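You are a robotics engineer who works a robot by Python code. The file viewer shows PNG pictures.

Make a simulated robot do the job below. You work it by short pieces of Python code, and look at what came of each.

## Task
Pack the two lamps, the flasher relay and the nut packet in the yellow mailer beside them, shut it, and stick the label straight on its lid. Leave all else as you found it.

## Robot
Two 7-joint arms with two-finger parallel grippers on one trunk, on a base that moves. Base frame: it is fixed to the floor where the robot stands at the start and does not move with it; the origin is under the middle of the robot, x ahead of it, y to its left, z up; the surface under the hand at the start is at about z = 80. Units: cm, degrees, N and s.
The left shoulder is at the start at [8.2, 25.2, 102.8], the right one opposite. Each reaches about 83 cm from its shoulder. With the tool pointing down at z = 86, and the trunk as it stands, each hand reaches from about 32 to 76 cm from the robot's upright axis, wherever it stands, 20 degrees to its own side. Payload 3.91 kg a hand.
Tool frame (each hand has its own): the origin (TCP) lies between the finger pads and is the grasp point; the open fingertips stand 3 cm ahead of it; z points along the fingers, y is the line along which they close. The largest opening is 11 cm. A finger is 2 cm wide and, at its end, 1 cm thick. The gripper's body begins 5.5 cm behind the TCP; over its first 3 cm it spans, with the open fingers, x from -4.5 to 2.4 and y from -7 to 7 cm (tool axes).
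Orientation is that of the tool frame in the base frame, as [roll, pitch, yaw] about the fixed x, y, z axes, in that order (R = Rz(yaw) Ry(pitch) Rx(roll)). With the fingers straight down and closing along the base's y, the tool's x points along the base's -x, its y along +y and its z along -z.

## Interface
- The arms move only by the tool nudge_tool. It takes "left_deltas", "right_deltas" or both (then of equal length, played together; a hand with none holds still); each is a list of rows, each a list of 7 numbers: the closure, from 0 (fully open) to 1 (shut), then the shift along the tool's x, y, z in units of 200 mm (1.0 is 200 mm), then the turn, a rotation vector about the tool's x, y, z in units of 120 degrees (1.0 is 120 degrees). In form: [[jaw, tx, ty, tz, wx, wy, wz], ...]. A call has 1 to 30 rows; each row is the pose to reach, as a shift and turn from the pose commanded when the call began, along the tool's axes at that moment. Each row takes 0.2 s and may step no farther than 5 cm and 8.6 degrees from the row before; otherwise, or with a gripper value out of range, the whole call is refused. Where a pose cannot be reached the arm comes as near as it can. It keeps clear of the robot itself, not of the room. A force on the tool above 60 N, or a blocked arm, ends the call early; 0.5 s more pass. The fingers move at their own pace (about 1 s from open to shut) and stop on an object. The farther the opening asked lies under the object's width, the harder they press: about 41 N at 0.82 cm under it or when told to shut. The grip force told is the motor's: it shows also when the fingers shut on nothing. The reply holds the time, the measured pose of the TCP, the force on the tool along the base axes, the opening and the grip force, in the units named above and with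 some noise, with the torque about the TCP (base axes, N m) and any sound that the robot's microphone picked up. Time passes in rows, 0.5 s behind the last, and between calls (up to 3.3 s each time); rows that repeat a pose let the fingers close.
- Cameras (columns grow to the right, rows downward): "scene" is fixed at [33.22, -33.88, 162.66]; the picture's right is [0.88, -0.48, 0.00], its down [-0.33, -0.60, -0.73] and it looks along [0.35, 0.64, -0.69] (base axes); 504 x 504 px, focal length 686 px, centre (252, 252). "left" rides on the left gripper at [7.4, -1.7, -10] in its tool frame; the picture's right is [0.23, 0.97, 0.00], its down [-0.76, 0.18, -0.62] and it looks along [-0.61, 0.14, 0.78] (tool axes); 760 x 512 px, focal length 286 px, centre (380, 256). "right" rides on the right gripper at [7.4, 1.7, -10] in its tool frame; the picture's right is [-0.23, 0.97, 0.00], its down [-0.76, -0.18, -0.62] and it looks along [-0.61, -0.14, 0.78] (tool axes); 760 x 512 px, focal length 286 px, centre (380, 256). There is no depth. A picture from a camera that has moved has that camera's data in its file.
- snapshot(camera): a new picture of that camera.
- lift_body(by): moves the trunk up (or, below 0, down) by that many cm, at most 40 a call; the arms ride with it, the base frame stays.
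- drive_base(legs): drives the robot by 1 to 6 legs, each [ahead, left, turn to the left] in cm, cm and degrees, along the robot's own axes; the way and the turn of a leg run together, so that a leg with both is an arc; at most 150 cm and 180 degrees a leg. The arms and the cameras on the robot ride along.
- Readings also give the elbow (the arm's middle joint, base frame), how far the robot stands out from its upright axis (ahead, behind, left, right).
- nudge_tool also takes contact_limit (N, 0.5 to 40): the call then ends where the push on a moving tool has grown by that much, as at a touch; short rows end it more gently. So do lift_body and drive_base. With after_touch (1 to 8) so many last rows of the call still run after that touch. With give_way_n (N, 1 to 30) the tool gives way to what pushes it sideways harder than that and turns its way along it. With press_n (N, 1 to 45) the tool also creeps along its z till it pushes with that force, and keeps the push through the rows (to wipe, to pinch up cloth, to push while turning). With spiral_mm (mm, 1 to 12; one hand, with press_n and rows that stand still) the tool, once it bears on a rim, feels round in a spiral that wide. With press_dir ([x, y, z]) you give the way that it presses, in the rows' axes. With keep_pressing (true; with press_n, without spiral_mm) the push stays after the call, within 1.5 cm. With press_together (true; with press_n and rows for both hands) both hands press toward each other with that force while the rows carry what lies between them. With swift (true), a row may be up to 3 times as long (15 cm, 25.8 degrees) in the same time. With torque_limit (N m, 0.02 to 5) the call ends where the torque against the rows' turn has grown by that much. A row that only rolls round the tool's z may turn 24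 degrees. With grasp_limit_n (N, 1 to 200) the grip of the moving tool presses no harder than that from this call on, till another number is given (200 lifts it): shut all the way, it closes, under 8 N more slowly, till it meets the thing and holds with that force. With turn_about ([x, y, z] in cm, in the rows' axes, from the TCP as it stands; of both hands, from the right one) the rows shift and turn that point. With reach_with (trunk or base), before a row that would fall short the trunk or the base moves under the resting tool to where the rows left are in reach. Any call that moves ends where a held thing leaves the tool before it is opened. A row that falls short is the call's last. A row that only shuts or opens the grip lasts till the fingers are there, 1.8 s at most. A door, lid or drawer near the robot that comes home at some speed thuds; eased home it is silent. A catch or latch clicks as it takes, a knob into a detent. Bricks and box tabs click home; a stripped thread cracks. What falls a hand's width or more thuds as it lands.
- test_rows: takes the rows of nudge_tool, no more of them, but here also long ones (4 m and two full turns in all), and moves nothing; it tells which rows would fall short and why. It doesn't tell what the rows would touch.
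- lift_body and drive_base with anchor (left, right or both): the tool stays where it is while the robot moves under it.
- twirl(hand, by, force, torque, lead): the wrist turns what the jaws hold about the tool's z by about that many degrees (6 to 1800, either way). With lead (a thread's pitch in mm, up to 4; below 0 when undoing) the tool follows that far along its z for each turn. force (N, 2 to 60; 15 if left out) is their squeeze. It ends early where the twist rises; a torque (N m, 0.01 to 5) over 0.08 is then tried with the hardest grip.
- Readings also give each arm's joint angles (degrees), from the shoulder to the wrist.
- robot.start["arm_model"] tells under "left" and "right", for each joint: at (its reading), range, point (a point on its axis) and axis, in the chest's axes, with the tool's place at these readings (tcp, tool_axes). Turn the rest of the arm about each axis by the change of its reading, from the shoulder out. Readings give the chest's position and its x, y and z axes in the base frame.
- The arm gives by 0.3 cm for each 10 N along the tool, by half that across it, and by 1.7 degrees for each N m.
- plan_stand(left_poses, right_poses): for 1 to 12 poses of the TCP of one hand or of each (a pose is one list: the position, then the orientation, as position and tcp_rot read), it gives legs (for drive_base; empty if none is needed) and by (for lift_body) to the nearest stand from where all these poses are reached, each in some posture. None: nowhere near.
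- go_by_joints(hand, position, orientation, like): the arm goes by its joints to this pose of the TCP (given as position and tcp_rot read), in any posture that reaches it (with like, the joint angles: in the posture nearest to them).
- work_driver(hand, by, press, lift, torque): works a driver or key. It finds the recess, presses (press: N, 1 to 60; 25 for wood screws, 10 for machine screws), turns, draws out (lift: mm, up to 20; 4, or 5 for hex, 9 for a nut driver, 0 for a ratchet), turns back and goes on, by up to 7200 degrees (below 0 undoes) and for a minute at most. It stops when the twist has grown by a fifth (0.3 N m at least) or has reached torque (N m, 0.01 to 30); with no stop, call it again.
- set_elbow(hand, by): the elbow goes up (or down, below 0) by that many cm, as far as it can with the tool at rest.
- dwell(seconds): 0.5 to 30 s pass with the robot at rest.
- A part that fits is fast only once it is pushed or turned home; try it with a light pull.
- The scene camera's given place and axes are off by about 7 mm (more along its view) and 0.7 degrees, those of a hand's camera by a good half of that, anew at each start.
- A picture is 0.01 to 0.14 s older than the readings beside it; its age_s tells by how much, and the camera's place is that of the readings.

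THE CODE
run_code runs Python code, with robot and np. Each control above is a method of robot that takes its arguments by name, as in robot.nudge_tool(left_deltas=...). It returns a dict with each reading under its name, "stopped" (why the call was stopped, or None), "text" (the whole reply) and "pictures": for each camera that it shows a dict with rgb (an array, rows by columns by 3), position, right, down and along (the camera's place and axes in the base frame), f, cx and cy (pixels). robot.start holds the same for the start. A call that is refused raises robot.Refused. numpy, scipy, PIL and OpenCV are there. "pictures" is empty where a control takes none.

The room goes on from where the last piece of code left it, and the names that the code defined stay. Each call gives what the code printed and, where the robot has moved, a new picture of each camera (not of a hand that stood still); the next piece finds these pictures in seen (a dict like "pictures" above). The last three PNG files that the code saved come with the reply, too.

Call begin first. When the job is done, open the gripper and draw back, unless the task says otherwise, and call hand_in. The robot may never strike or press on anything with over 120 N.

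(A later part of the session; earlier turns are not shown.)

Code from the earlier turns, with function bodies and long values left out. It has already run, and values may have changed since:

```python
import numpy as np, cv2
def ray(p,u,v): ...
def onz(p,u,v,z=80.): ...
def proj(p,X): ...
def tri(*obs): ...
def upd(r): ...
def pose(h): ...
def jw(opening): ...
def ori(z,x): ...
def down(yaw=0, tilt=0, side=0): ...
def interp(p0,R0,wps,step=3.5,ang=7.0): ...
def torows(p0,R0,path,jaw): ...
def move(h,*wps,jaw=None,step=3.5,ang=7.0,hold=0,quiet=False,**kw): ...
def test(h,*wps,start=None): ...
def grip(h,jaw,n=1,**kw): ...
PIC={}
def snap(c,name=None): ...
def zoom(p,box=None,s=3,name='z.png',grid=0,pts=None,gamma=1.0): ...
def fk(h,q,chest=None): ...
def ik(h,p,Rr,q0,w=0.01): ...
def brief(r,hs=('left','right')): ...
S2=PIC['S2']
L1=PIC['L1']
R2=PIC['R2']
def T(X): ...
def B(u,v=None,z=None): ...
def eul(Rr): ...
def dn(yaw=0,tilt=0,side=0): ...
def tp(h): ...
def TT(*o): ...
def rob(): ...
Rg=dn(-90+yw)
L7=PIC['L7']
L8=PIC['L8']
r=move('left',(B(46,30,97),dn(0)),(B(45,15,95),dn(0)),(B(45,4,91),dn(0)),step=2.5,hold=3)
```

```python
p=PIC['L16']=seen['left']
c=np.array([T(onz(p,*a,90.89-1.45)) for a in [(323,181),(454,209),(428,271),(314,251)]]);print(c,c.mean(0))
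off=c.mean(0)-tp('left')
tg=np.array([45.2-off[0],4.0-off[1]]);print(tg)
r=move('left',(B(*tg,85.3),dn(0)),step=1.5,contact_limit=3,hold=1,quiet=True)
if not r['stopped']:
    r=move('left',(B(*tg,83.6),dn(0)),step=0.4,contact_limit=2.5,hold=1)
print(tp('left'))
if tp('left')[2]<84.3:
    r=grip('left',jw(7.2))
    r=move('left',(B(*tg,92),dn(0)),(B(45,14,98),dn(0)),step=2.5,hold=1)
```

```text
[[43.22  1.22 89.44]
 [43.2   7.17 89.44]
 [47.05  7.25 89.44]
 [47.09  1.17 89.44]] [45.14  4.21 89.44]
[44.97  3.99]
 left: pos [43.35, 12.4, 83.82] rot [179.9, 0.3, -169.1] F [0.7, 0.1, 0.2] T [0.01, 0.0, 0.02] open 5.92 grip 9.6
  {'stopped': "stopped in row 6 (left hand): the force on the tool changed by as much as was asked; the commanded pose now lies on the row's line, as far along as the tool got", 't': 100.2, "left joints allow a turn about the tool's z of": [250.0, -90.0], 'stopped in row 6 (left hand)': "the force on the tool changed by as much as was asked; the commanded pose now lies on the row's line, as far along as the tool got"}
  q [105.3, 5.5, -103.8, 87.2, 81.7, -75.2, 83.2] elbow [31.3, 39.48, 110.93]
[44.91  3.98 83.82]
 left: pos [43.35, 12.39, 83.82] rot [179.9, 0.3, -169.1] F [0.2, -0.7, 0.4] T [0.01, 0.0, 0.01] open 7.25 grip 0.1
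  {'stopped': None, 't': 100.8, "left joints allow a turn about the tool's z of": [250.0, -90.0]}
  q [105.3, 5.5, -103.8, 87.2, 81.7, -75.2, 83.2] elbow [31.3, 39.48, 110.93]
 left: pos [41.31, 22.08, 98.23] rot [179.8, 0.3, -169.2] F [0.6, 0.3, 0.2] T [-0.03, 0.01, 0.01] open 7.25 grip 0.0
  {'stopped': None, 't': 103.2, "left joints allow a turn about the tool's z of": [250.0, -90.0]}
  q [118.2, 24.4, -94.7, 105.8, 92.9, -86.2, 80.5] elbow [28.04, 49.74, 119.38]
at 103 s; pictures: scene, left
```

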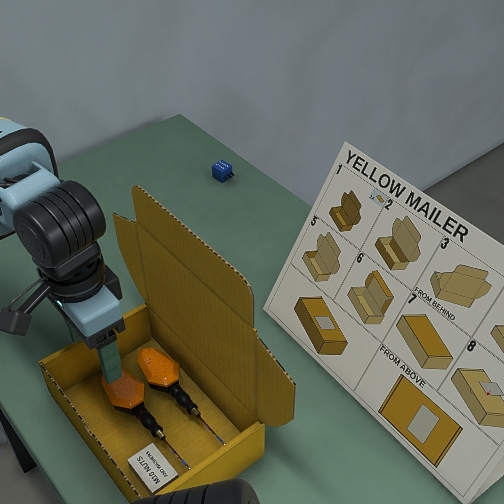

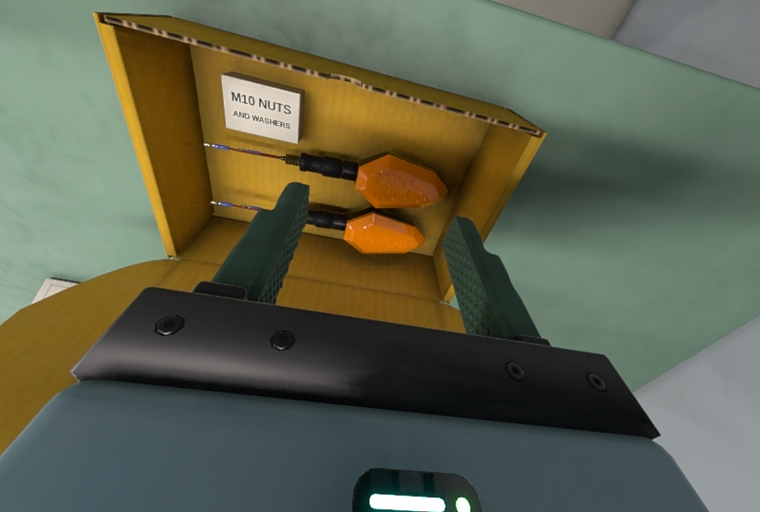

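```python
PIC['L17']=seen['left']
r=move('left',(B(46,32,101),dn(0,10)),(B(48,50,102),dn(0,15)),jaw=jw(6));print(r['stands out'])
r=upd(robot.drive_base(legs=[[20,0,0],[0,0,-12],[0,4,0]],contact_limit=10));brief(r);print(rob(),r['stands out'])
print(tp('left'),tp('right'))
```

```text
left: pos [37.73, 58.31, 101.53] rot [-179.8, 14.7, -169.2] F [-0.3, 0.0, 1.2] T [0.03, -0.02, -0.01] open 6.04 grip 0.0
  {'stopped': None, 't': 106.1, "left joints allow a turn about the tool's z of": [200.0, -140.0]}
  q [124.3, 76.4, -96.6, 109.4, 85.8, -80.1, 32.7] elbow [3.21, 65.88, 118.3]
[51.3, 28.0, 63.6, 63.3]
 left: pos [66.96, 57.0, 101.64] rot [-179.8, 14.8, 178.6] F [-0.3, 1.0, 0.6] T [-0.02, 0.03, 0.03] open 6.04 grip 0.0
 right: pos [57.91, -18.29, 106.96] rot [-179.8, 19.6, 179.5] F [0.3, 1.1, 0.2] T [0.0, 0.0, 0.01] open 10.98 grip 0.1
  {'stopped': None, 't': 113.5}
  q [124.3, 76.3, -96.6, 109.4, 85.7, -80.1, 32.8] elbow [34.95, 71.43, 118.38]
  q [78.6, 68.5, -32.1, 134.8, -99.2, 105.8, -124.6] elbow [35.93, -40.87, 111.0]
[ 20.46  11.45 -11.6 ] [51.3, 28.0, 63.6, 63.3]
[ 76.53  43.31 101.64] [ 53.41 -28.91 106.96]
at 113 s; pictures: scene, right, left
```

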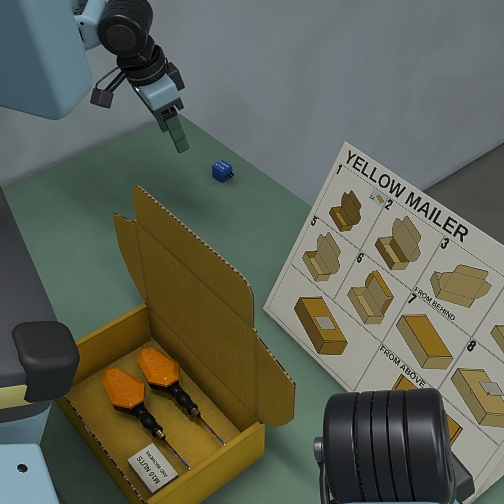

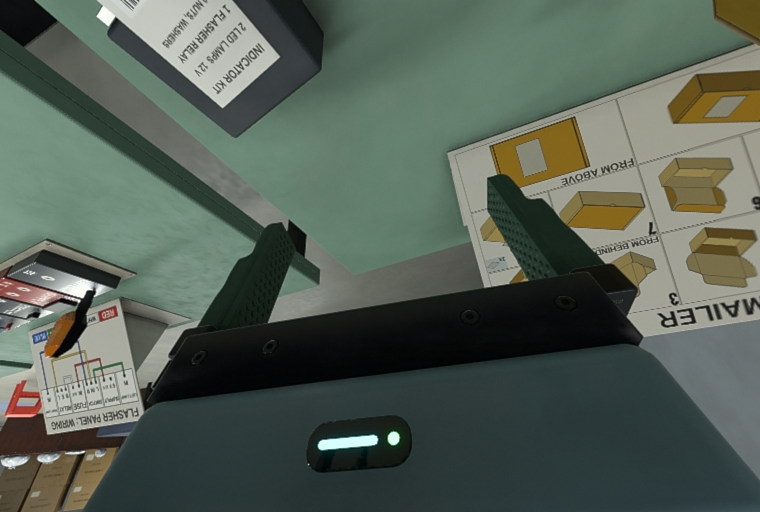

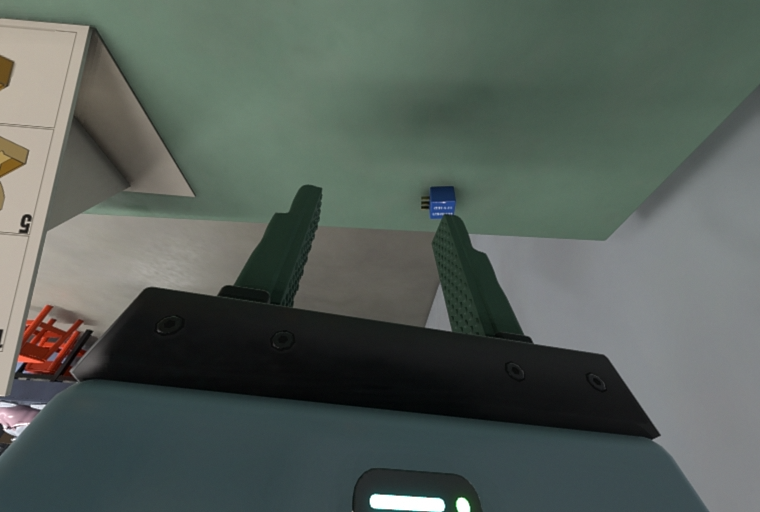

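```python
PIC['R10']=seen['right']
r=upd(robot.lift_body(by=-8));brief(r)
Rg=dn(-82)
rel=np.array([91.5,49.9,83.1])
test('left',(B(86,48,92),dn(-45,6)),(B(91.5,49.9,89),Rg),(B(91.5,49.9,83.6),Rg))
r=move('left',(B(86,48,92),dn(-45,6)),(B(91.5,49.9,89),Rg),step=2,hold=2,jaw=jw(5))
p=snap('left','L18');zoom(p,(280,100,480,300),4,'z.png',grid=20,pts=[B(rel)])
print(tp('left'))
```

```text
left: pos [66.96, 56.81, 93.75] rot [-179.8, 14.9, 178.6] F [0.1, -0.3, -1.2] T [0.04, 0.0, -0.01] open 6.04 grip 0.1
 right: pos [57.84, -18.41, 99.01] rot [-179.9, 19.8, 179.5] F [-0.4, -0.2, -0.6] T [-0.06, 0.01, 0.0] open 10.98 grip 0.1
  {'stopped': None, 't': 115.0}
  q [87.7, 75.5, -45.1, 113.1, 79.4, -92.0, 32.4] elbow [35.95, 71.59, 104.41]
  q [81.6, 68.8, -25.8, 137.9, -97.4, 108.0, -123.2] elbow [37.03, -41.0, 102.13]
every row is in reach
 left: pos [80.48, 66.51, 88.95] rot [180.0, -0.1, 109.1] F [0.3, 0.6, 0.5] T [0.0, 0.0, -0.02] open 5.12 grip 0.2
  {'stopped': None, 't': 118.3, "left joints allow a turn about the tool's z of": [100.0, -250.0]}
  q [106.1, 47.1, -56.5, 49.0, 67.2, -99.9, -73.4] elbow [49.82, 62.51, 103.86]
[91.6  50.09 88.95]
at 118 s; pictures: scene, right, left, z.png
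```

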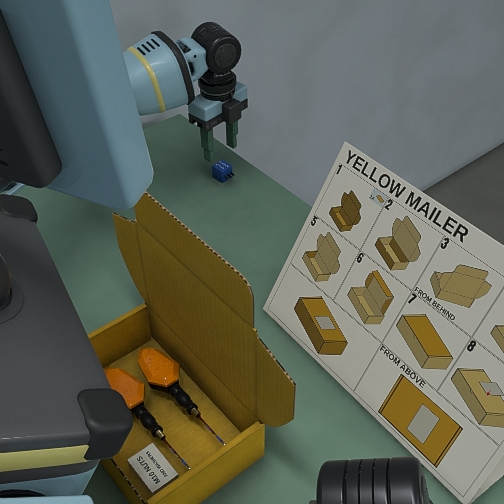

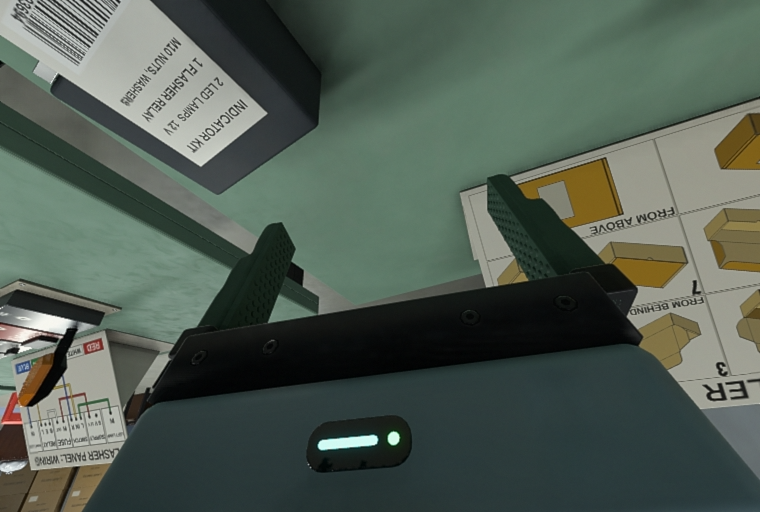

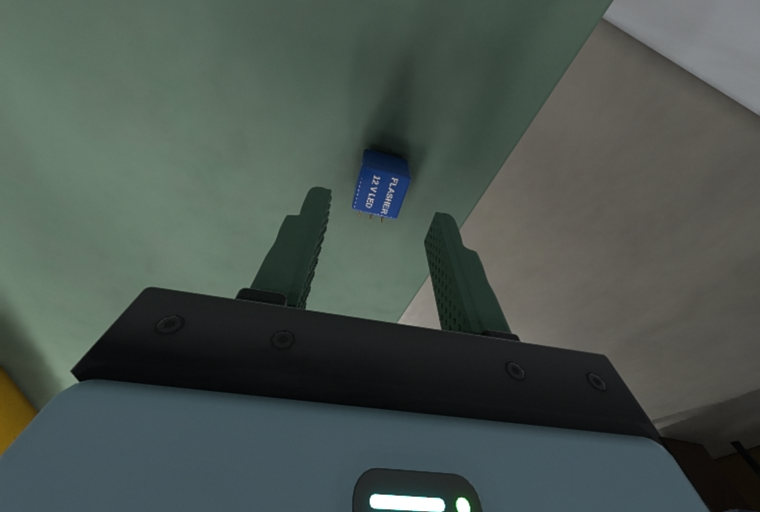

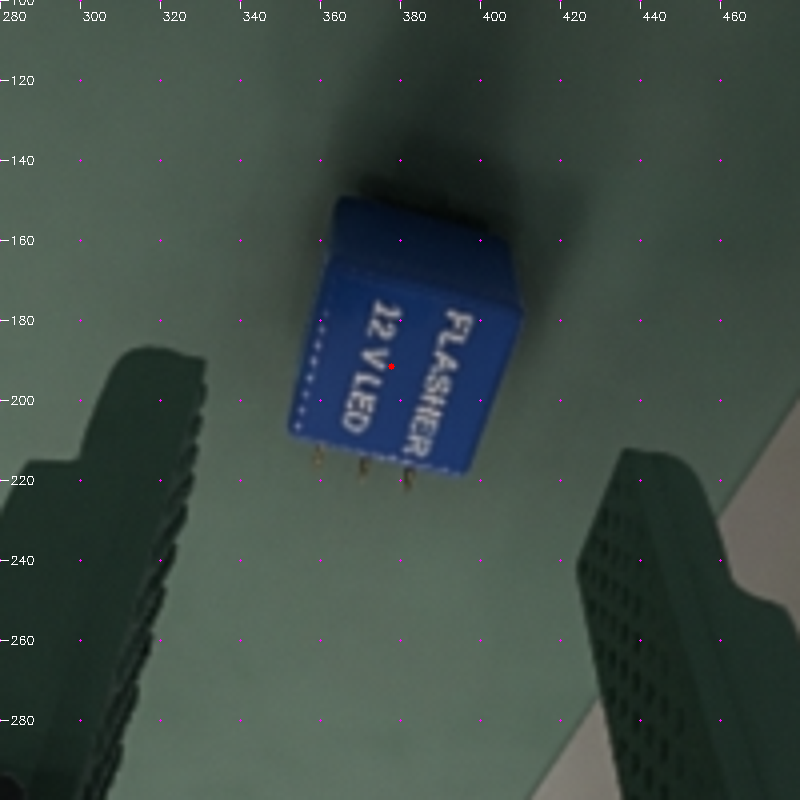

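```python
PIC['R11']=seen['right']
r=move('left',(B(91.6,49.85,83.8),Rg),step=1.5,contact_limit=4,hold=1)
print(tp('left'))
if not r['stopped']:
    r=grip('left',1.0,n=2,grasp_limit_n=12)
    if 2.4<r['left_opening']<3.3:
        r=move('left',(B(89,49.5,88),Rg),(B(76,46,92),dn(-30,10)),step=2.5,hold=1)
        print(r['stands out'])
```

```text
left: pos [80.25, 66.1, 83.74] rot [180.0, -0.2, 109.1] F [-0.2, 0.4, -0.3] T [-0.03, -0.05, -0.01] open 5.16 grip 0.1
  {'stopped': None, 't': 121.3, "left joints allow a turn about the tool's z of": [100.0, -250.0]}
  q [100.8, 46.4, -56.0, 48.5, 66.9, -94.7, -73.3] elbow [49.83, 62.08, 101.74]
[91.3  49.73 83.74]
 left: pos [80.26, 66.1, 83.75] rot [180.0, -0.1, 109.1] F [-0.5, 0.5, 0.2] T [-0.03, -0.04, 0.03] open 2.95 grip 7.7
  {'stopped': None, 't': 123.5, "left joints allow a turn about the tool's z of": [100.0, -250.0]}
  q [100.8, 46.4, -56.0, 48.5, 66.9, -94.7, -73.3] elbow [49.83, 62.08, 101.74]
 left: pos [66.09, 59.54, 91.92] rot [-179.8, 10.0, 160.7] F [0.5, 0.3, -0.6] T [0.04, -0.02, 0.0] open 2.95 grip 8.3
  {'stopped': None, 't': 126.3, "left joints allow a turn about the tool's z of": [180.0, -160.0]}
  q [85.1, 77.6, -44.7, 107.8, 84.8, -91.8, 8.0] elbow [35.13, 71.96, 104.53]
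[51.2, 30.7, 64.3, 63.5]
at 126 s; pictures: scene, left
```

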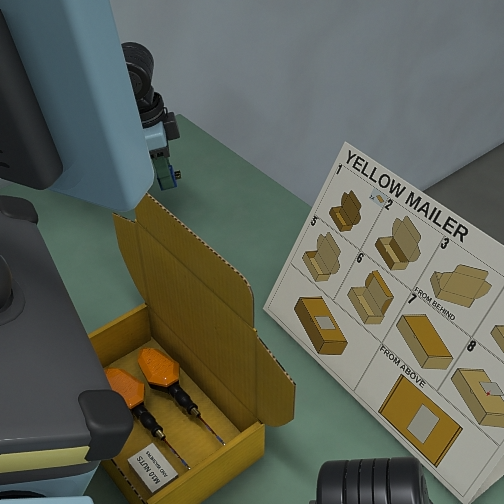

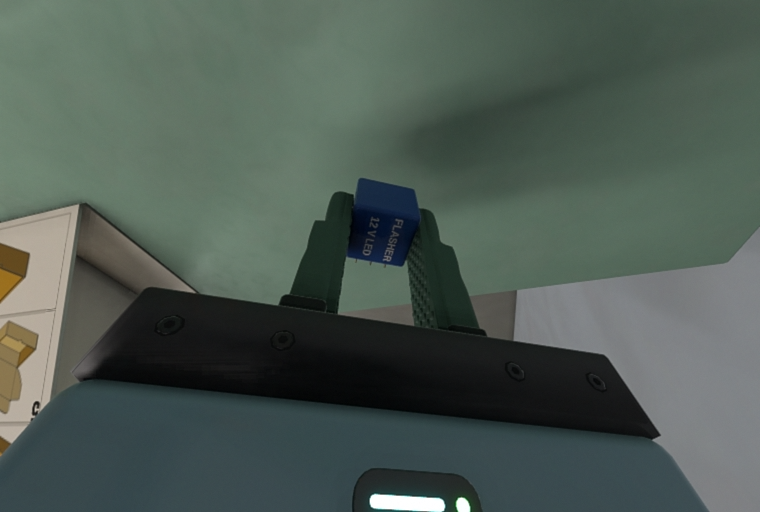

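```python
r=upd(robot.lift_body(by=8));brief(r)
r=upd(robot.drive_base(legs=[[0,-4.3,0],[0,0,11.6],[-20,0,0]],contact_limit=10));brief(r);print(rob(),r['stands out'])
print(tp('left'),tp('right'))
L17=PIC['L17']
print('wire1',TT((L7,349,259),(L17,205,145)),'wire2',TT((L7,394,261),(L17,212,203)),'stud1',TT((L7,358.5,210),(L17,286,158)))
```

```text
left: pos [66.22, 59.67, 99.87] rot [-179.7, 10.1, 160.7] F [0.1, 0.1, -0.1] T [0.04, -0.02, 0.01] open 2.95 grip 7.9
 right: pos [57.88, -18.42, 106.9] rot [-179.9, 19.6, 179.6] F [0.6, -0.5, 0.1] T [0.01, 0.04, 0.03] open 10.98 grip 0.0
  {'stopped': None, 't': 127.8}
  q [67.3, 69.2, -28.8, 103.6, 78.0, -99.3, 5.3] elbow [34.93, 70.42, 109.01]
  q [76.8, 67.5, -29.8, 134.7, -99.6, 107.1, -124.9] elbow [35.89, -40.88, 110.13]
 left: pos [36.54, 60.6, 100.02] rot [-179.8, 10.3, 172.5] F [0.5, 1.1, 0.0] T [0.01, 0.01, 0.02] open 2.95 grip 7.8
 right: pos [44.55, -17.53, 106.99] rot [-179.9, 19.8, -168.7] F [0.2, 0.1, 0.0] T [-0.02, -0.02, 0.02] open 10.98 grip 0.1
  {'stopped': None, 't': 135.2}
  q [67.4, 69.2, -28.7, 103.7, 78.1, -99.4, 5.3] elbow [4.45, 64.75, 108.88]
  q [76.9, 67.5, -29.8, 134.8, -99.6, 107.1, -124.9] elbow [27.68, -44.26, 110.23]
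[0.22 6.94 0.3 ] [51.2, 28.0, 63.2, 63.1]
[ 47.34  52.6  100.02] [ 40.43 -25.64 106.99]
wire1 (array([48.17,  0.06, 84.26]), [0.06, 0.06]) wire2 (array([53.95, -0.32, 83.7 ]), [0.11, 0.11]) stud1 (array([48.2 ,  6.27, 83.43]), [0.02, 0.02])
at 135 s; pictures: scene, right, left
```

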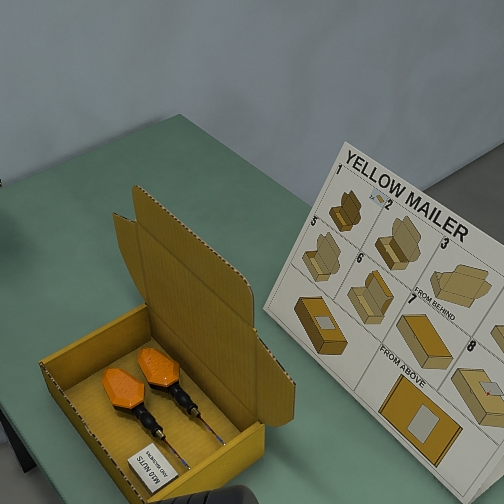

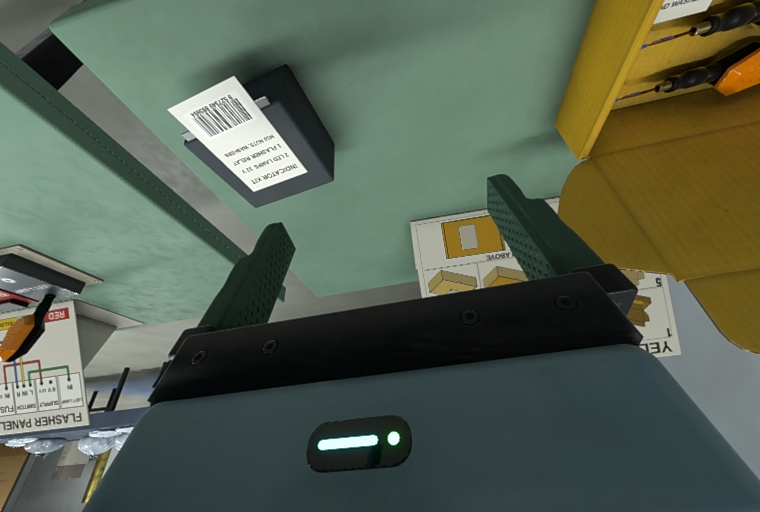

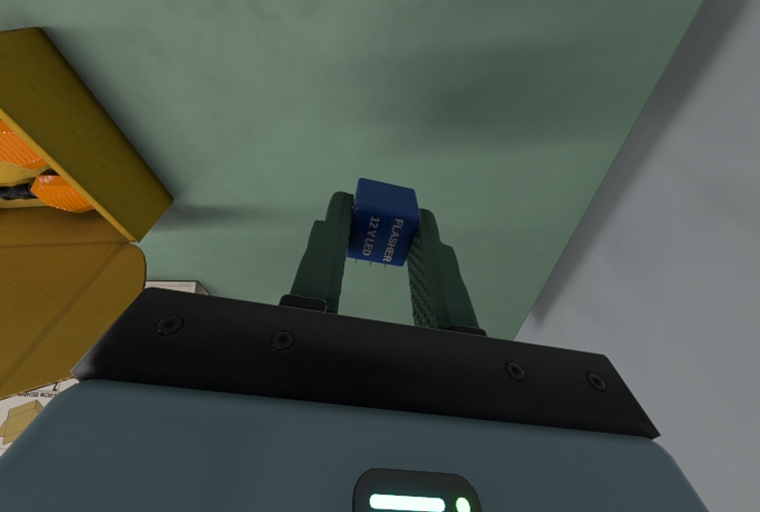

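```python
r=move('left',(B(48,44,99),dn(-5,5)),quiet=True)
r=upd(robot.set_elbow(hand='left',by=8));brief(r,('left',))
r=move('left',(B(47,30,97),dn(0)),(B(48,15,95),dn(0)),(B(50.4,3.6,90),dn(0)),step=2.5,hold=3)
print(tp('left'))
```

```text
left: pos [38.94, 52.26, 99.05] rot [179.7, 4.9, -174.2] F [-0.3, 0.2, -0.4] T [0.01, -0.02, 0.0] open 2.95 grip 7.8
  {'stopped': None, 't': 138.0}
  q [111.8, 66.9, -85.8, 107.6, 87.1, -88.7, 35.4] elbow [9.13, 64.61, 116.14]
 left: pos [48.76, 12.94, 90.24] rot [-179.6, 0.1, -169.0] F [0.3, 0.5, -0.3] T [0.01, 0.03, 0.01] open 2.95 grip 7.6
  {'stopped': None, 't': 142.6, "left joints allow a turn about the tool's z of": [240.0, -100.0]}
  q [104.7, 4.8, -91.0, 77.8, 81.7, -86.0, 73.2] elbow [31.68, 38.73, 111.43]
[50.33  3.49 90.24]
at 143 s; pictures: scene, left
```

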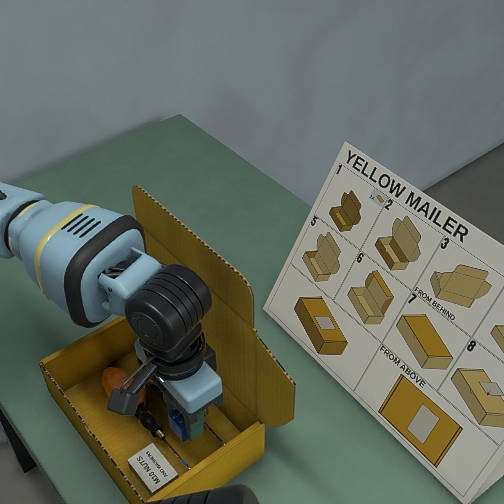

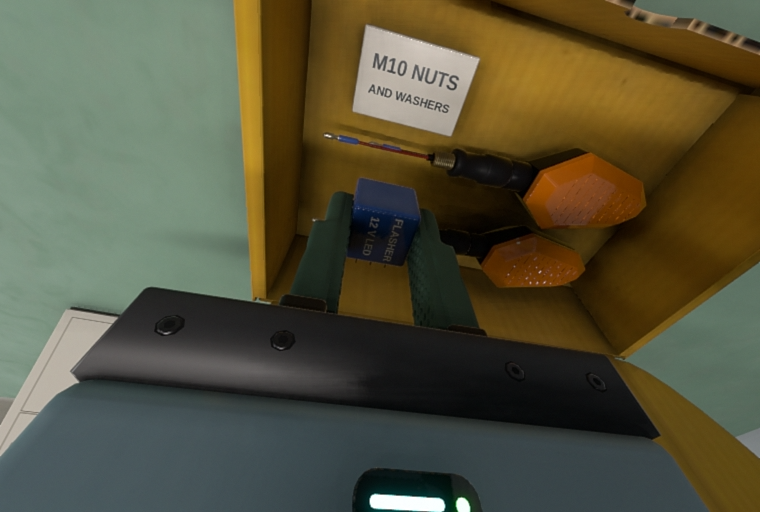

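```python
p=PIC['L19']=seen['left']
c=np.array([T(onz(p,*a,90.24-0.65)) for a in [(355,208),(420,222),(403,266),(347,256)]]);print(c,c.mean(0))
print('wire1',TT((L7,349,259),(p,326,134)),'wire2',TT((L7,394,261),(p,314,221)))
off=c.mean(0)-tp('left')
tg=np.array([50.45-off[0],3.6]);print(tg)
r=move('left',(B(*tg,85.5),dn(0)),step=1,contact_limit=2.5,hold=1,quiet=True)
if not r['stopped']:
    r=move('left',(B(*tg,83.85),dn(0)),step=0.4,contact_limit=2.5,hold=1)
print(tp('left'))
if tp('left')[2]<84.4:
    r=grip('left',jw(4.2))
    r=move('left',(B(*tg,91),dn(0)),(B(46,12,98),dn(0)),step=2.5,hold=1)
```

```text
[[49.08  2.05 89.59]
 [49.09  4.9  89.59]
 [51.67  4.88 89.59]
 [51.69  2.13 89.59]] [50.38  3.49 89.59]
wire1 (array([48.18, -0.15, 83.93]), [0.01, 0.01]) wire2 (array([53.95, -0.3 , 83.66]), [0.08, 0.08])
[50.39  3.6 ]
 left: pos [48.81, 12.99, 84.2] rot [179.7, 0.0, -169.4] F [0.3, 0.1, -0.2] T [-0.01, -0.01, 0.04] open 2.95 grip 8.5
  {'stopped': "stopped in row 5 (left hand): the force on the tool changed by as much as was asked; the commanded pose now lies on the row's line, as far along as the tool got", 't': 146.6, "left joints allow a turn about the tool's z of": [240.0, -100.0], 'stopped in row 5 (left hand)': "the force on the tool changed by as much as was asked; the commanded pose now lies on the row's line, as far along as the tool got"}
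  q [99.9, 3.1, -94.6, 73.1, 78.1, -81.3, 70.9] elbow [31.65, 37.72, 108.57]
[50.39  3.53 84.2 ]
 left: pos [48.81, 13.0, 84.2] rot [179.7, 0.0, -169.4] F [0.3, 0.6, -0.6] T [0.01, 0.0, -0.02] open 4.24 grip 0.1
  {'stopped': None, 't': 147.2, "left joints allow a turn about the tool's z of": [240.0, -100.0]}
  q [99.8, 3.1, -94.6, 73.1, 78.1, -81.2, 70.9] elbow [31.47, 37.61, 108.41]
 left: pos [42.85, 20.54, 97.97] rot [-179.9, -0.1, -169.1] F [0.2, -0.1, 0.2] T [0.0, 0.02, 0.0] open 4.24 grip 0.1
  {'stopped': None, 't': 149.4, "left joints allow a turn about the tool's z of": [250.0, -90.0]}
  q [110.8, 21.5, -85.8, 101.8, 87.9, -93.5, 79.9] elbow [29.12, 48.31, 114.84]
at 149 s; pictures: scene, left
```

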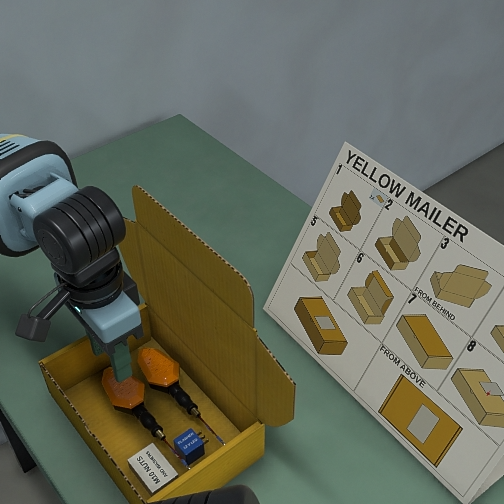

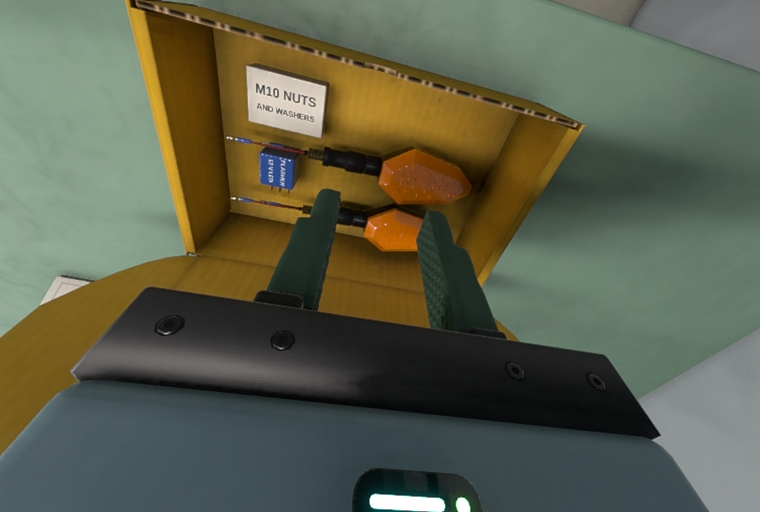

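```python
PIC['L20']=seen['left'];PIC['S20']=seen['scene']
zoom(PIC['L8'],(0,100,420,430),3.2,'a.png',grid=20,gamma=0.7)
zoom(PIC['R9'],(540,100,760,380),4.5,'b.png',grid=20,gamma=0.7)
zoom(PIC['L19'],(220,220,760,420),2.8,'c.png',grid=20,gamma=0.7)
```

```text
at 149 s; pictures: a.png, b.png, c.png
```

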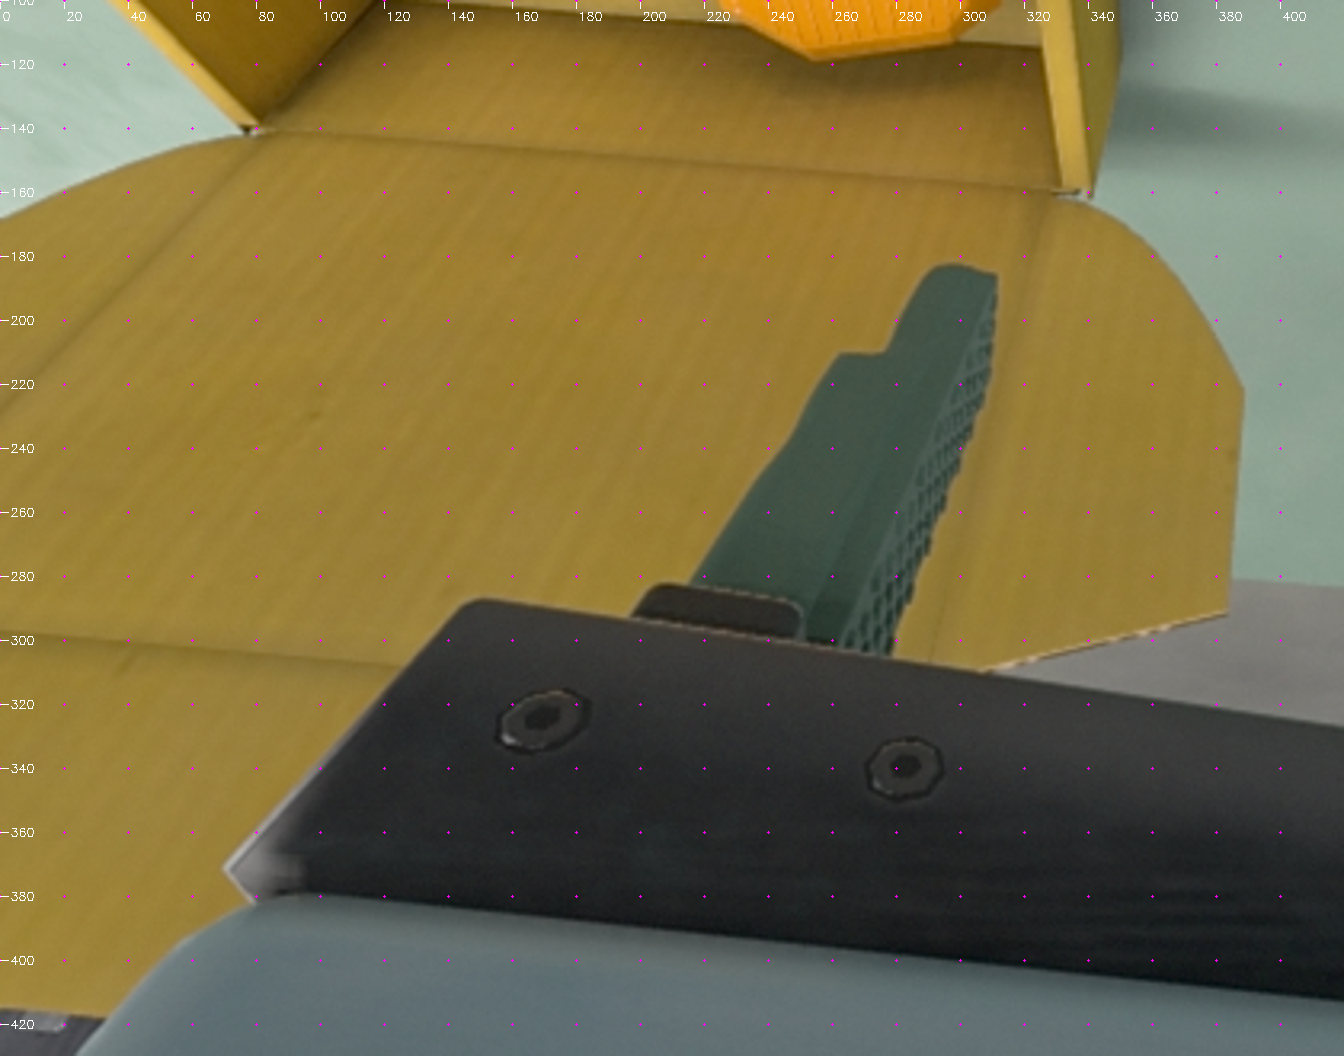

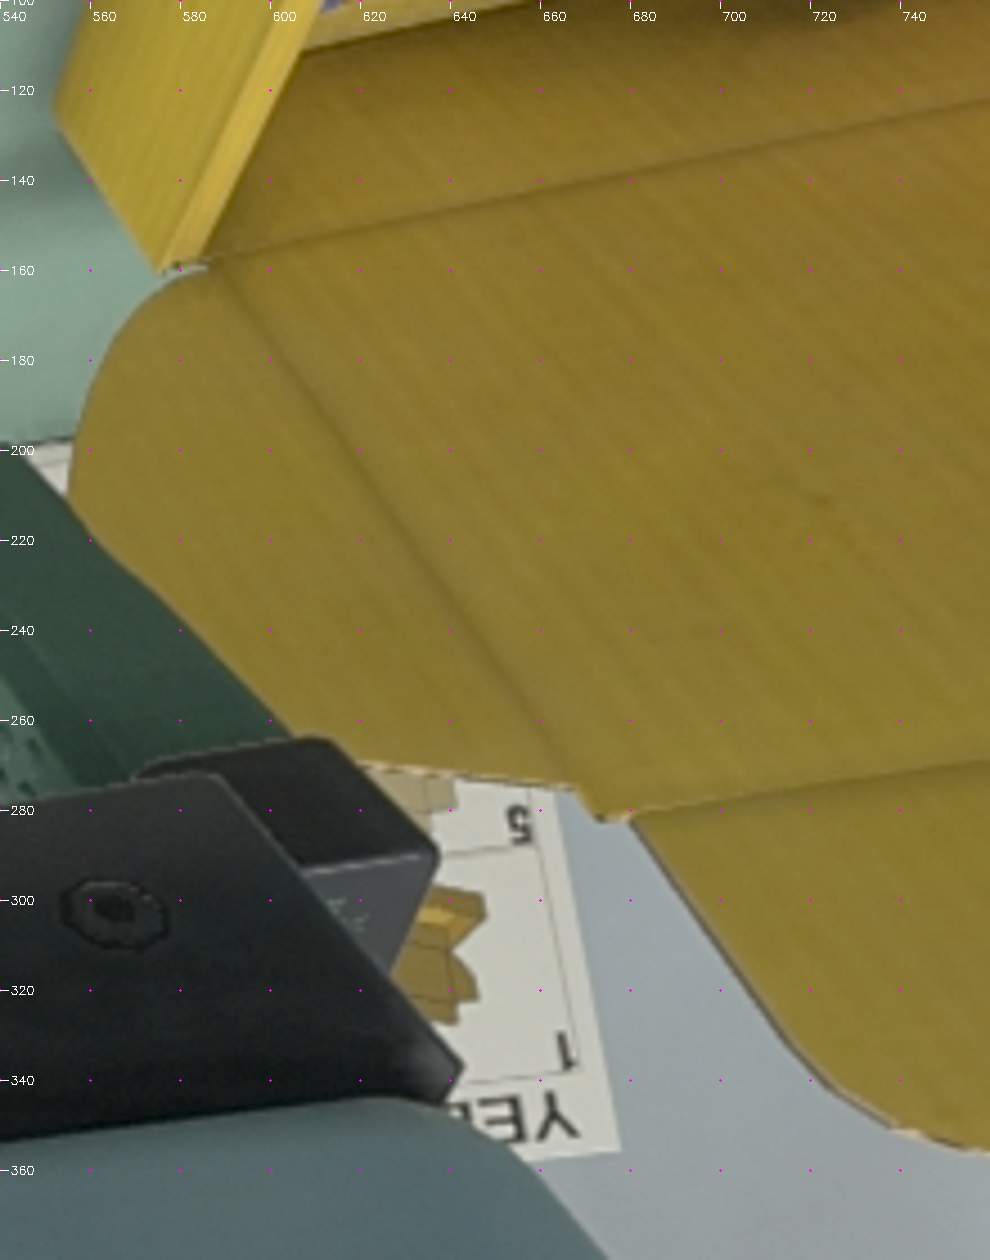

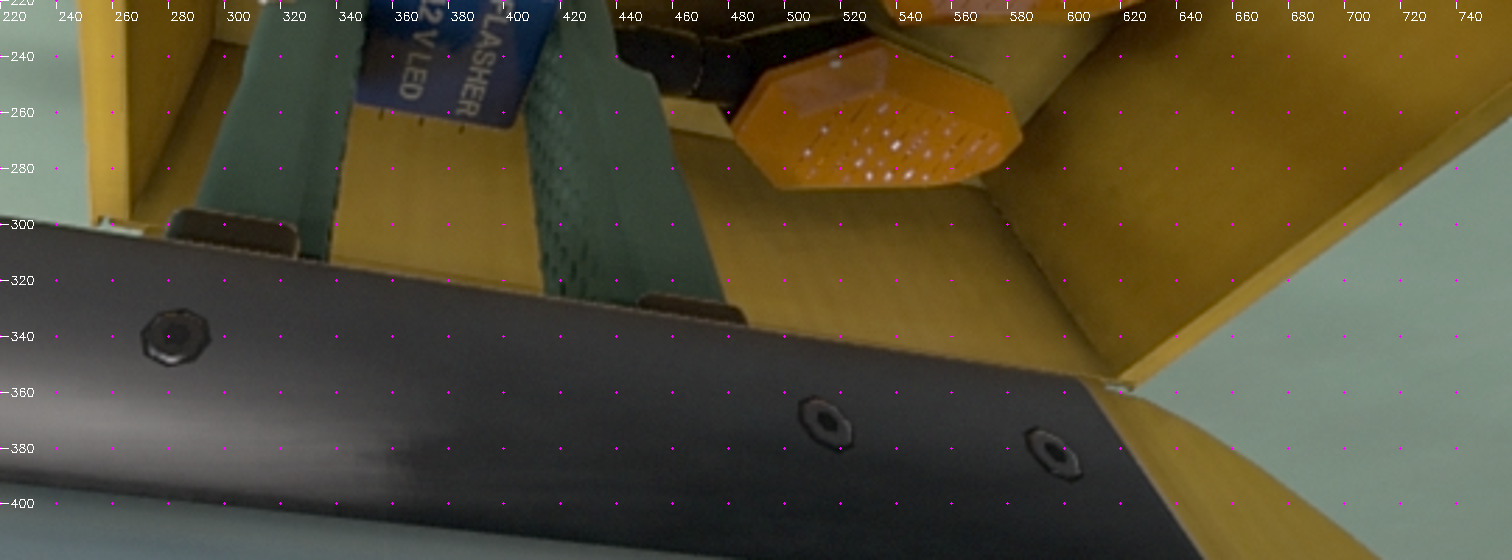

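```python
L8=PIC['L8'];R9=PIC['R9'];L19=PIC['L19'];L17=PIC['L17'];L20=PIC['L20'];R5=PIC['R5']
def onu(p,a,b,u):
    o,d=ray(p,a,b);o=T(o);d=T(d);return o+d*(u-o[0])/d[0]
def onv(p,a,b,v):
    o,d=ray(p,a,b);o=T(o);d=T(d);return o+d*(v-o[1])/d[1]
print('right wall inner top back',TT((L8,81,139),(R9,585,156),(L19,265,298)))
print('right wall outer top back',TT((L8,76,141),(R9,576,160),(L19,252,300)))
print('left wall inner top back',TT((L8,331,159),(L19,615,355),(L7,556,34)))
print('left wall outer top back',TT((L8,340,161),(L19,625,358)))
print('Lwing top outer',TT((L8,384,291.5),(L1,341,278),(PIC['L9'],78,32)))
print('Lwing low outer',TT((L8,389,222),(L1,346,238),(PIC['L9'],82,1)))
for n,p,a in [('Lcrease bot',L8,(327,160)),('Lcrease',L8,(291,300)),('Lwing to',L8,(384,291.5)),('Lwing lo',L8,(389,222)),('Lw',L8,(360,175)),('Lw',L8,(375,195)),('Lw top',L8,(307,309)),('tuck crease',L8,(0,297)),('tuck crease',L8,(120,307)),('tuck top',L8,(0,416)),('Rcrease bot',L8,(82,141)),('Rcrease',L8,(0,227)),
   ('Rcrease bot',R9,(588,158)),('Rcrease top',R9,(668,275)),('lid corner',R9,(673,282)),('tuck base',R9,(680,282)),('tuck',R9,(716,334)),('tuck top',R9,(758,355)),('tuck crease',R9,(759,269))]:
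    print(n,onu(p,*a,57.9))
print('R wing top outer',TT((R2,728,243),(R5,705,297),(PIC['R7'],700,105)),TT((R2,728,243),(PIC['R7'],700,105)))
print('lid corner',TT((R9,673,282),(S2,256,330)))
print('front wall top ends',TT((L17,102,19),(PIC['L16'],242,84)),TT((L17,537,133),(L20,577,126)),'notch',TT((L17,346,78),(PIC['L16'],537,152)))
```

```text
right wall inner top back (array([57.95, -2.43, 87.49]), [0.1, 0.04, 0.09])
right wall outer top back (array([58.33, -3.27, 87.47]), [0.14, 0.06, 0.12])
left wall inner top back (array([57.89, 23.58, 87.68]), [0.14, 0.08, 0.13])
left wall outer top back (array([57.95, 24.41, 87.76]), [0.07, 0.07])
Lwing top outer (array([ 57.86,  30.42, 100.06]), [1.59, 1.52, 3.05])
Lwing low outer (array([57.34, 29.8 , 95.12]), [0.27, 0.52, 0.75])
Lcrease bot [57.9  23.09 87.7 ]
Lcrease [ 57.9   23.12 102.98]
Lwing to [ 57.9   29.86 101.68]
Lwing lo [57.9  29.83 95.02]
Lw [57.9  26.65 89.48]
Lw [57.9  28.34 91.96]
Lw top [ 57.9   24.43 103.56]
tuck crease [ 57.9    2.61 104.6 ]
tuck crease [ 57.9   11.3  104.58]
tuck top [ 57.9    8.17 111.6 ]
Rcrease bot [57.9  -2.2  87.69]
Rcrease [57.9  -2.   98.78]
Rcrease bot [57.9  -2.36 87.97]
Rcrease top [ 57.9   -2.44 103.68]
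lid corner [ 57.9   -2.43 104.39]
tuck base [ 57.9   -1.93 104.47]
tuck [ 57.9   -1.98 109.07]
tuck top [ 57.9   -0.32 110.88]
tuck crease [ 57.9    4.19 104.31]
R wing top outer (array([ 58.9 ,  -7.27, 100.86]), [0.41, 1.08, 0.68]) (array([ 59.23,  -7.5 , 100.42]), [0.14, 0.14])
lid corner (array([ 58.  ,  -2.18, 104.35]), [0.14, 0.14])
front wall top ends (array([40.66, -2.48, 88.03]), [0.07, 0.07]) (array([40.45, 22.64, 90.01]), [0.1, 0.1]) notch (array([40.52, 10.71, 87.28]), [0.04, 0.04])
at 149 s; pictures: none, as the robot has not moved
```

```python
HU,HZ=58.05,87.6
VL,VR=23.1,-2.1
def wingpose(side,phi,d=6.6,z=100.6,lean=45,back=0,hu=None,hv=None):
    sg=1 if side=='left' else -1
    hu=HU if hu is None else hu
    hv=(VL if sg>0 else VR) if hv is None else hv
    Rr=dn(sg*(-90+phi),lean)
    p=B(hu-d*np.sin(np.radians(phi)),hv+sg*d*np.cos(np.radians(phi)),z)
    return p-Rr.apply([0,0,back]),Rr
r=move('left',(B(45,28,103),dn(-30,15)),(B(48,38,106),dn(-70,35)),jaw=jw(4.5))
test('left',wingpose('left',0,back=7),*[wingpose('left',f) for f in range(0,136,15)])
```

```text
left: pos [39.98, 46.51, 105.95] rot [179.8, 35.5, 120.8] F [-0.7, 0.0, 0.0] T [0.0, -0.02, 0.01] open 4.58 grip 0.1
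  {'stopped': None, 't': 152.2, "left joints allow a turn about the tool's z of": [130.0, -210.0]}
  q [103.9, 73.0, -70.1, 108.7, 111.1, -71.6, -36.4] elbow [5.54, 65.34, 115.44]
every row is in reach
at 152 s; pictures: scene, left
```

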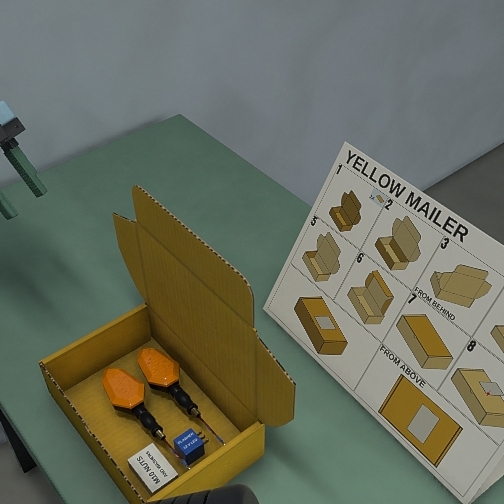

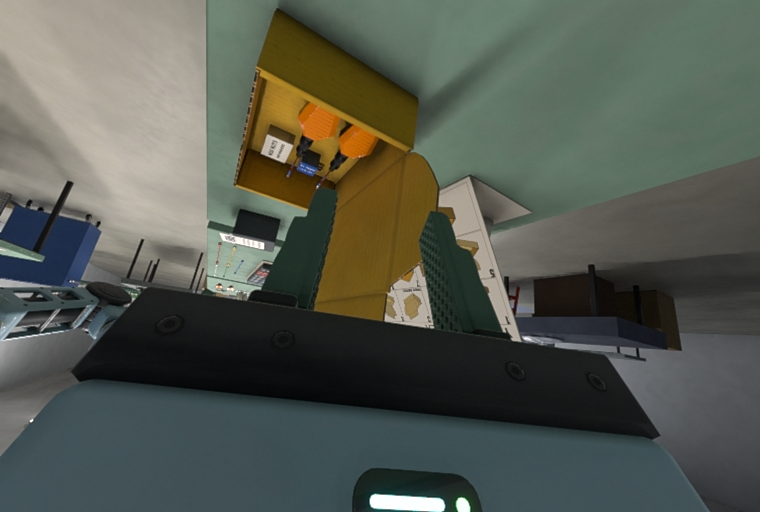

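```python
PIC['L21']=seen['left']
r=move('left',wingpose('left',0,back=7),step=2.5,hold=2)
print(tp('left'),r['stands out'])
p=snap('left','L22')
zoom(p,(260,100,500,330),5,'z.png',grid=20,gamma=0.7,pts=[B(HU,VL,HZ),B(HU,VL,104),B(HU,29.8,101.7),B(HU,29.8,95),B(HU,VR,104.5)])
```

```text
left: pos [50.37, 44.88, 105.53] rot [-179.7, 44.7, 101.2] F [0.3, -0.1, -0.5] T [0.0, 0.04, 0.0] open 4.58 grip 0.0
  {'stopped': None, 't': 153.8, "left joints allow a turn about the tool's z of": [110.0, -250.0]}
  q [104.8, 50.3, -70.9, 73.5, 122.4, -82.9, -67.7] elbow [17.61, 60.31, 114.05]
[ 57.95  34.55 105.53] [63.7, 28.0, 56.2, 63.1]
at 154 s; pictures: scene, left, z.png
```

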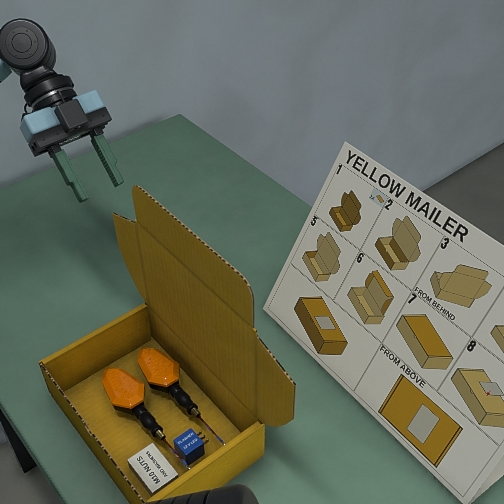

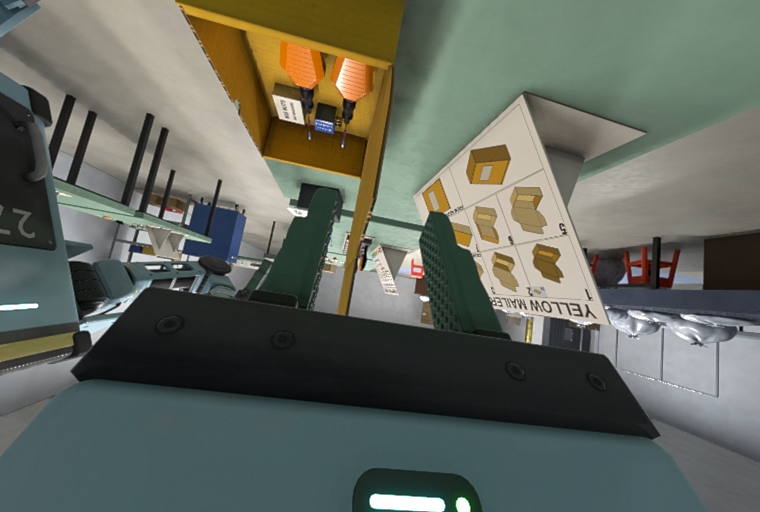

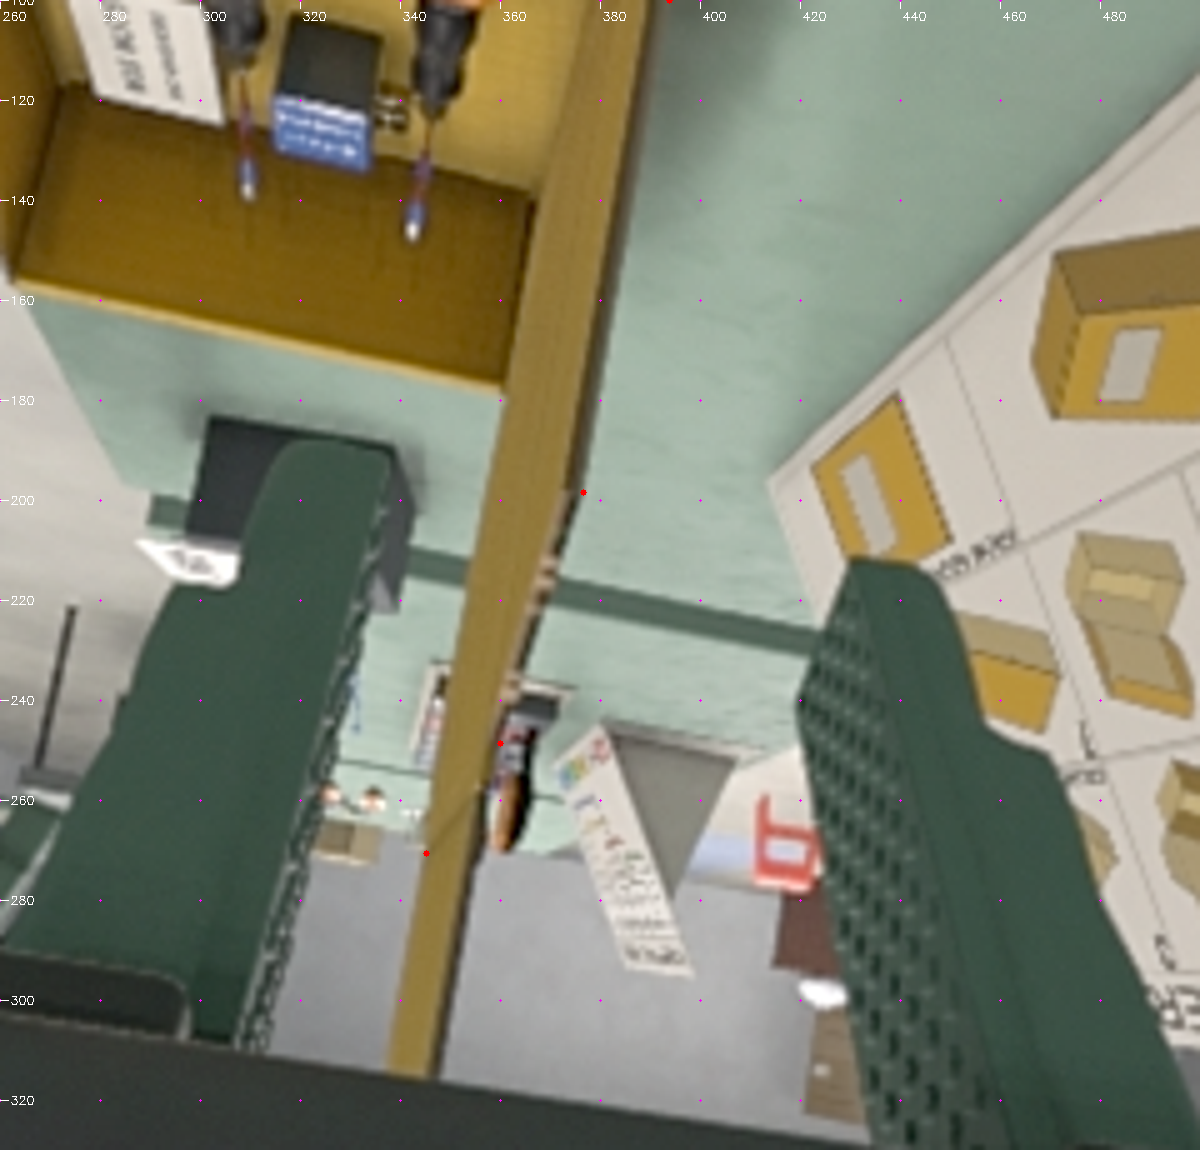

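```python
HU=57.95
r=move('left',wingpose('left',0),step=1.5,contact_limit=4,hold=1)
r=grip('left',jw(0.35),grasp_limit_n=8)
for f in (15,30,45):
    r=move('left',wingpose('left',f-7.5),wingpose('left',f),ang=4,hold=2,quiet=True)
    print(f,tp('left'),T(r['left_mean force']),T(r['left_wrist_torque']))
    if r['stopped']:break
```

```text
left: pos [51.37, 40.05, 100.62] rot [179.7, 44.9, 100.7] F [0.3, -0.1, 1.0] T [0.03, 0.0, -0.01] open 4.58 grip 0.1
  {'stopped': None, 't': 157.1, "left joints allow a turn about the tool's z of": [110.0, -260.0]}
  q [99.3, 47.4, -71.3, 77.8, 119.0, -74.7, -65.6] elbow [18.59, 59.61, 111.39]
 left: pos [51.37, 40.06, 100.61] rot [179.8, 45.0, 100.8] F [-0.5, -0.2, 0.1] T [-0.01, -0.01, 0.0] open 0.47 grip 0.3
  {'stopped': None, 't': 161.3, "left joints allow a turn about the tool's z of": [110.0, -260.0]}
  q [99.3, 47.4, -71.3, 77.8, 119.0, -74.7, -65.6] elbow [18.59, 59.61, 111.39]
15 [ 56.1   29.69 100.75] [-0.35  0.97  0.21] [-0.01  0.02 -0.02]
30 [ 54.75  28.83 100.62] [-0.43  1.89  2.77] [ 0.01  0.02 -0.12]
45 [ 53.26  27.63 100.38] [-0.05  1.9   1.03] [-0.01 -0.06 -0.06]
at 165 s; pictures: scene, left
```

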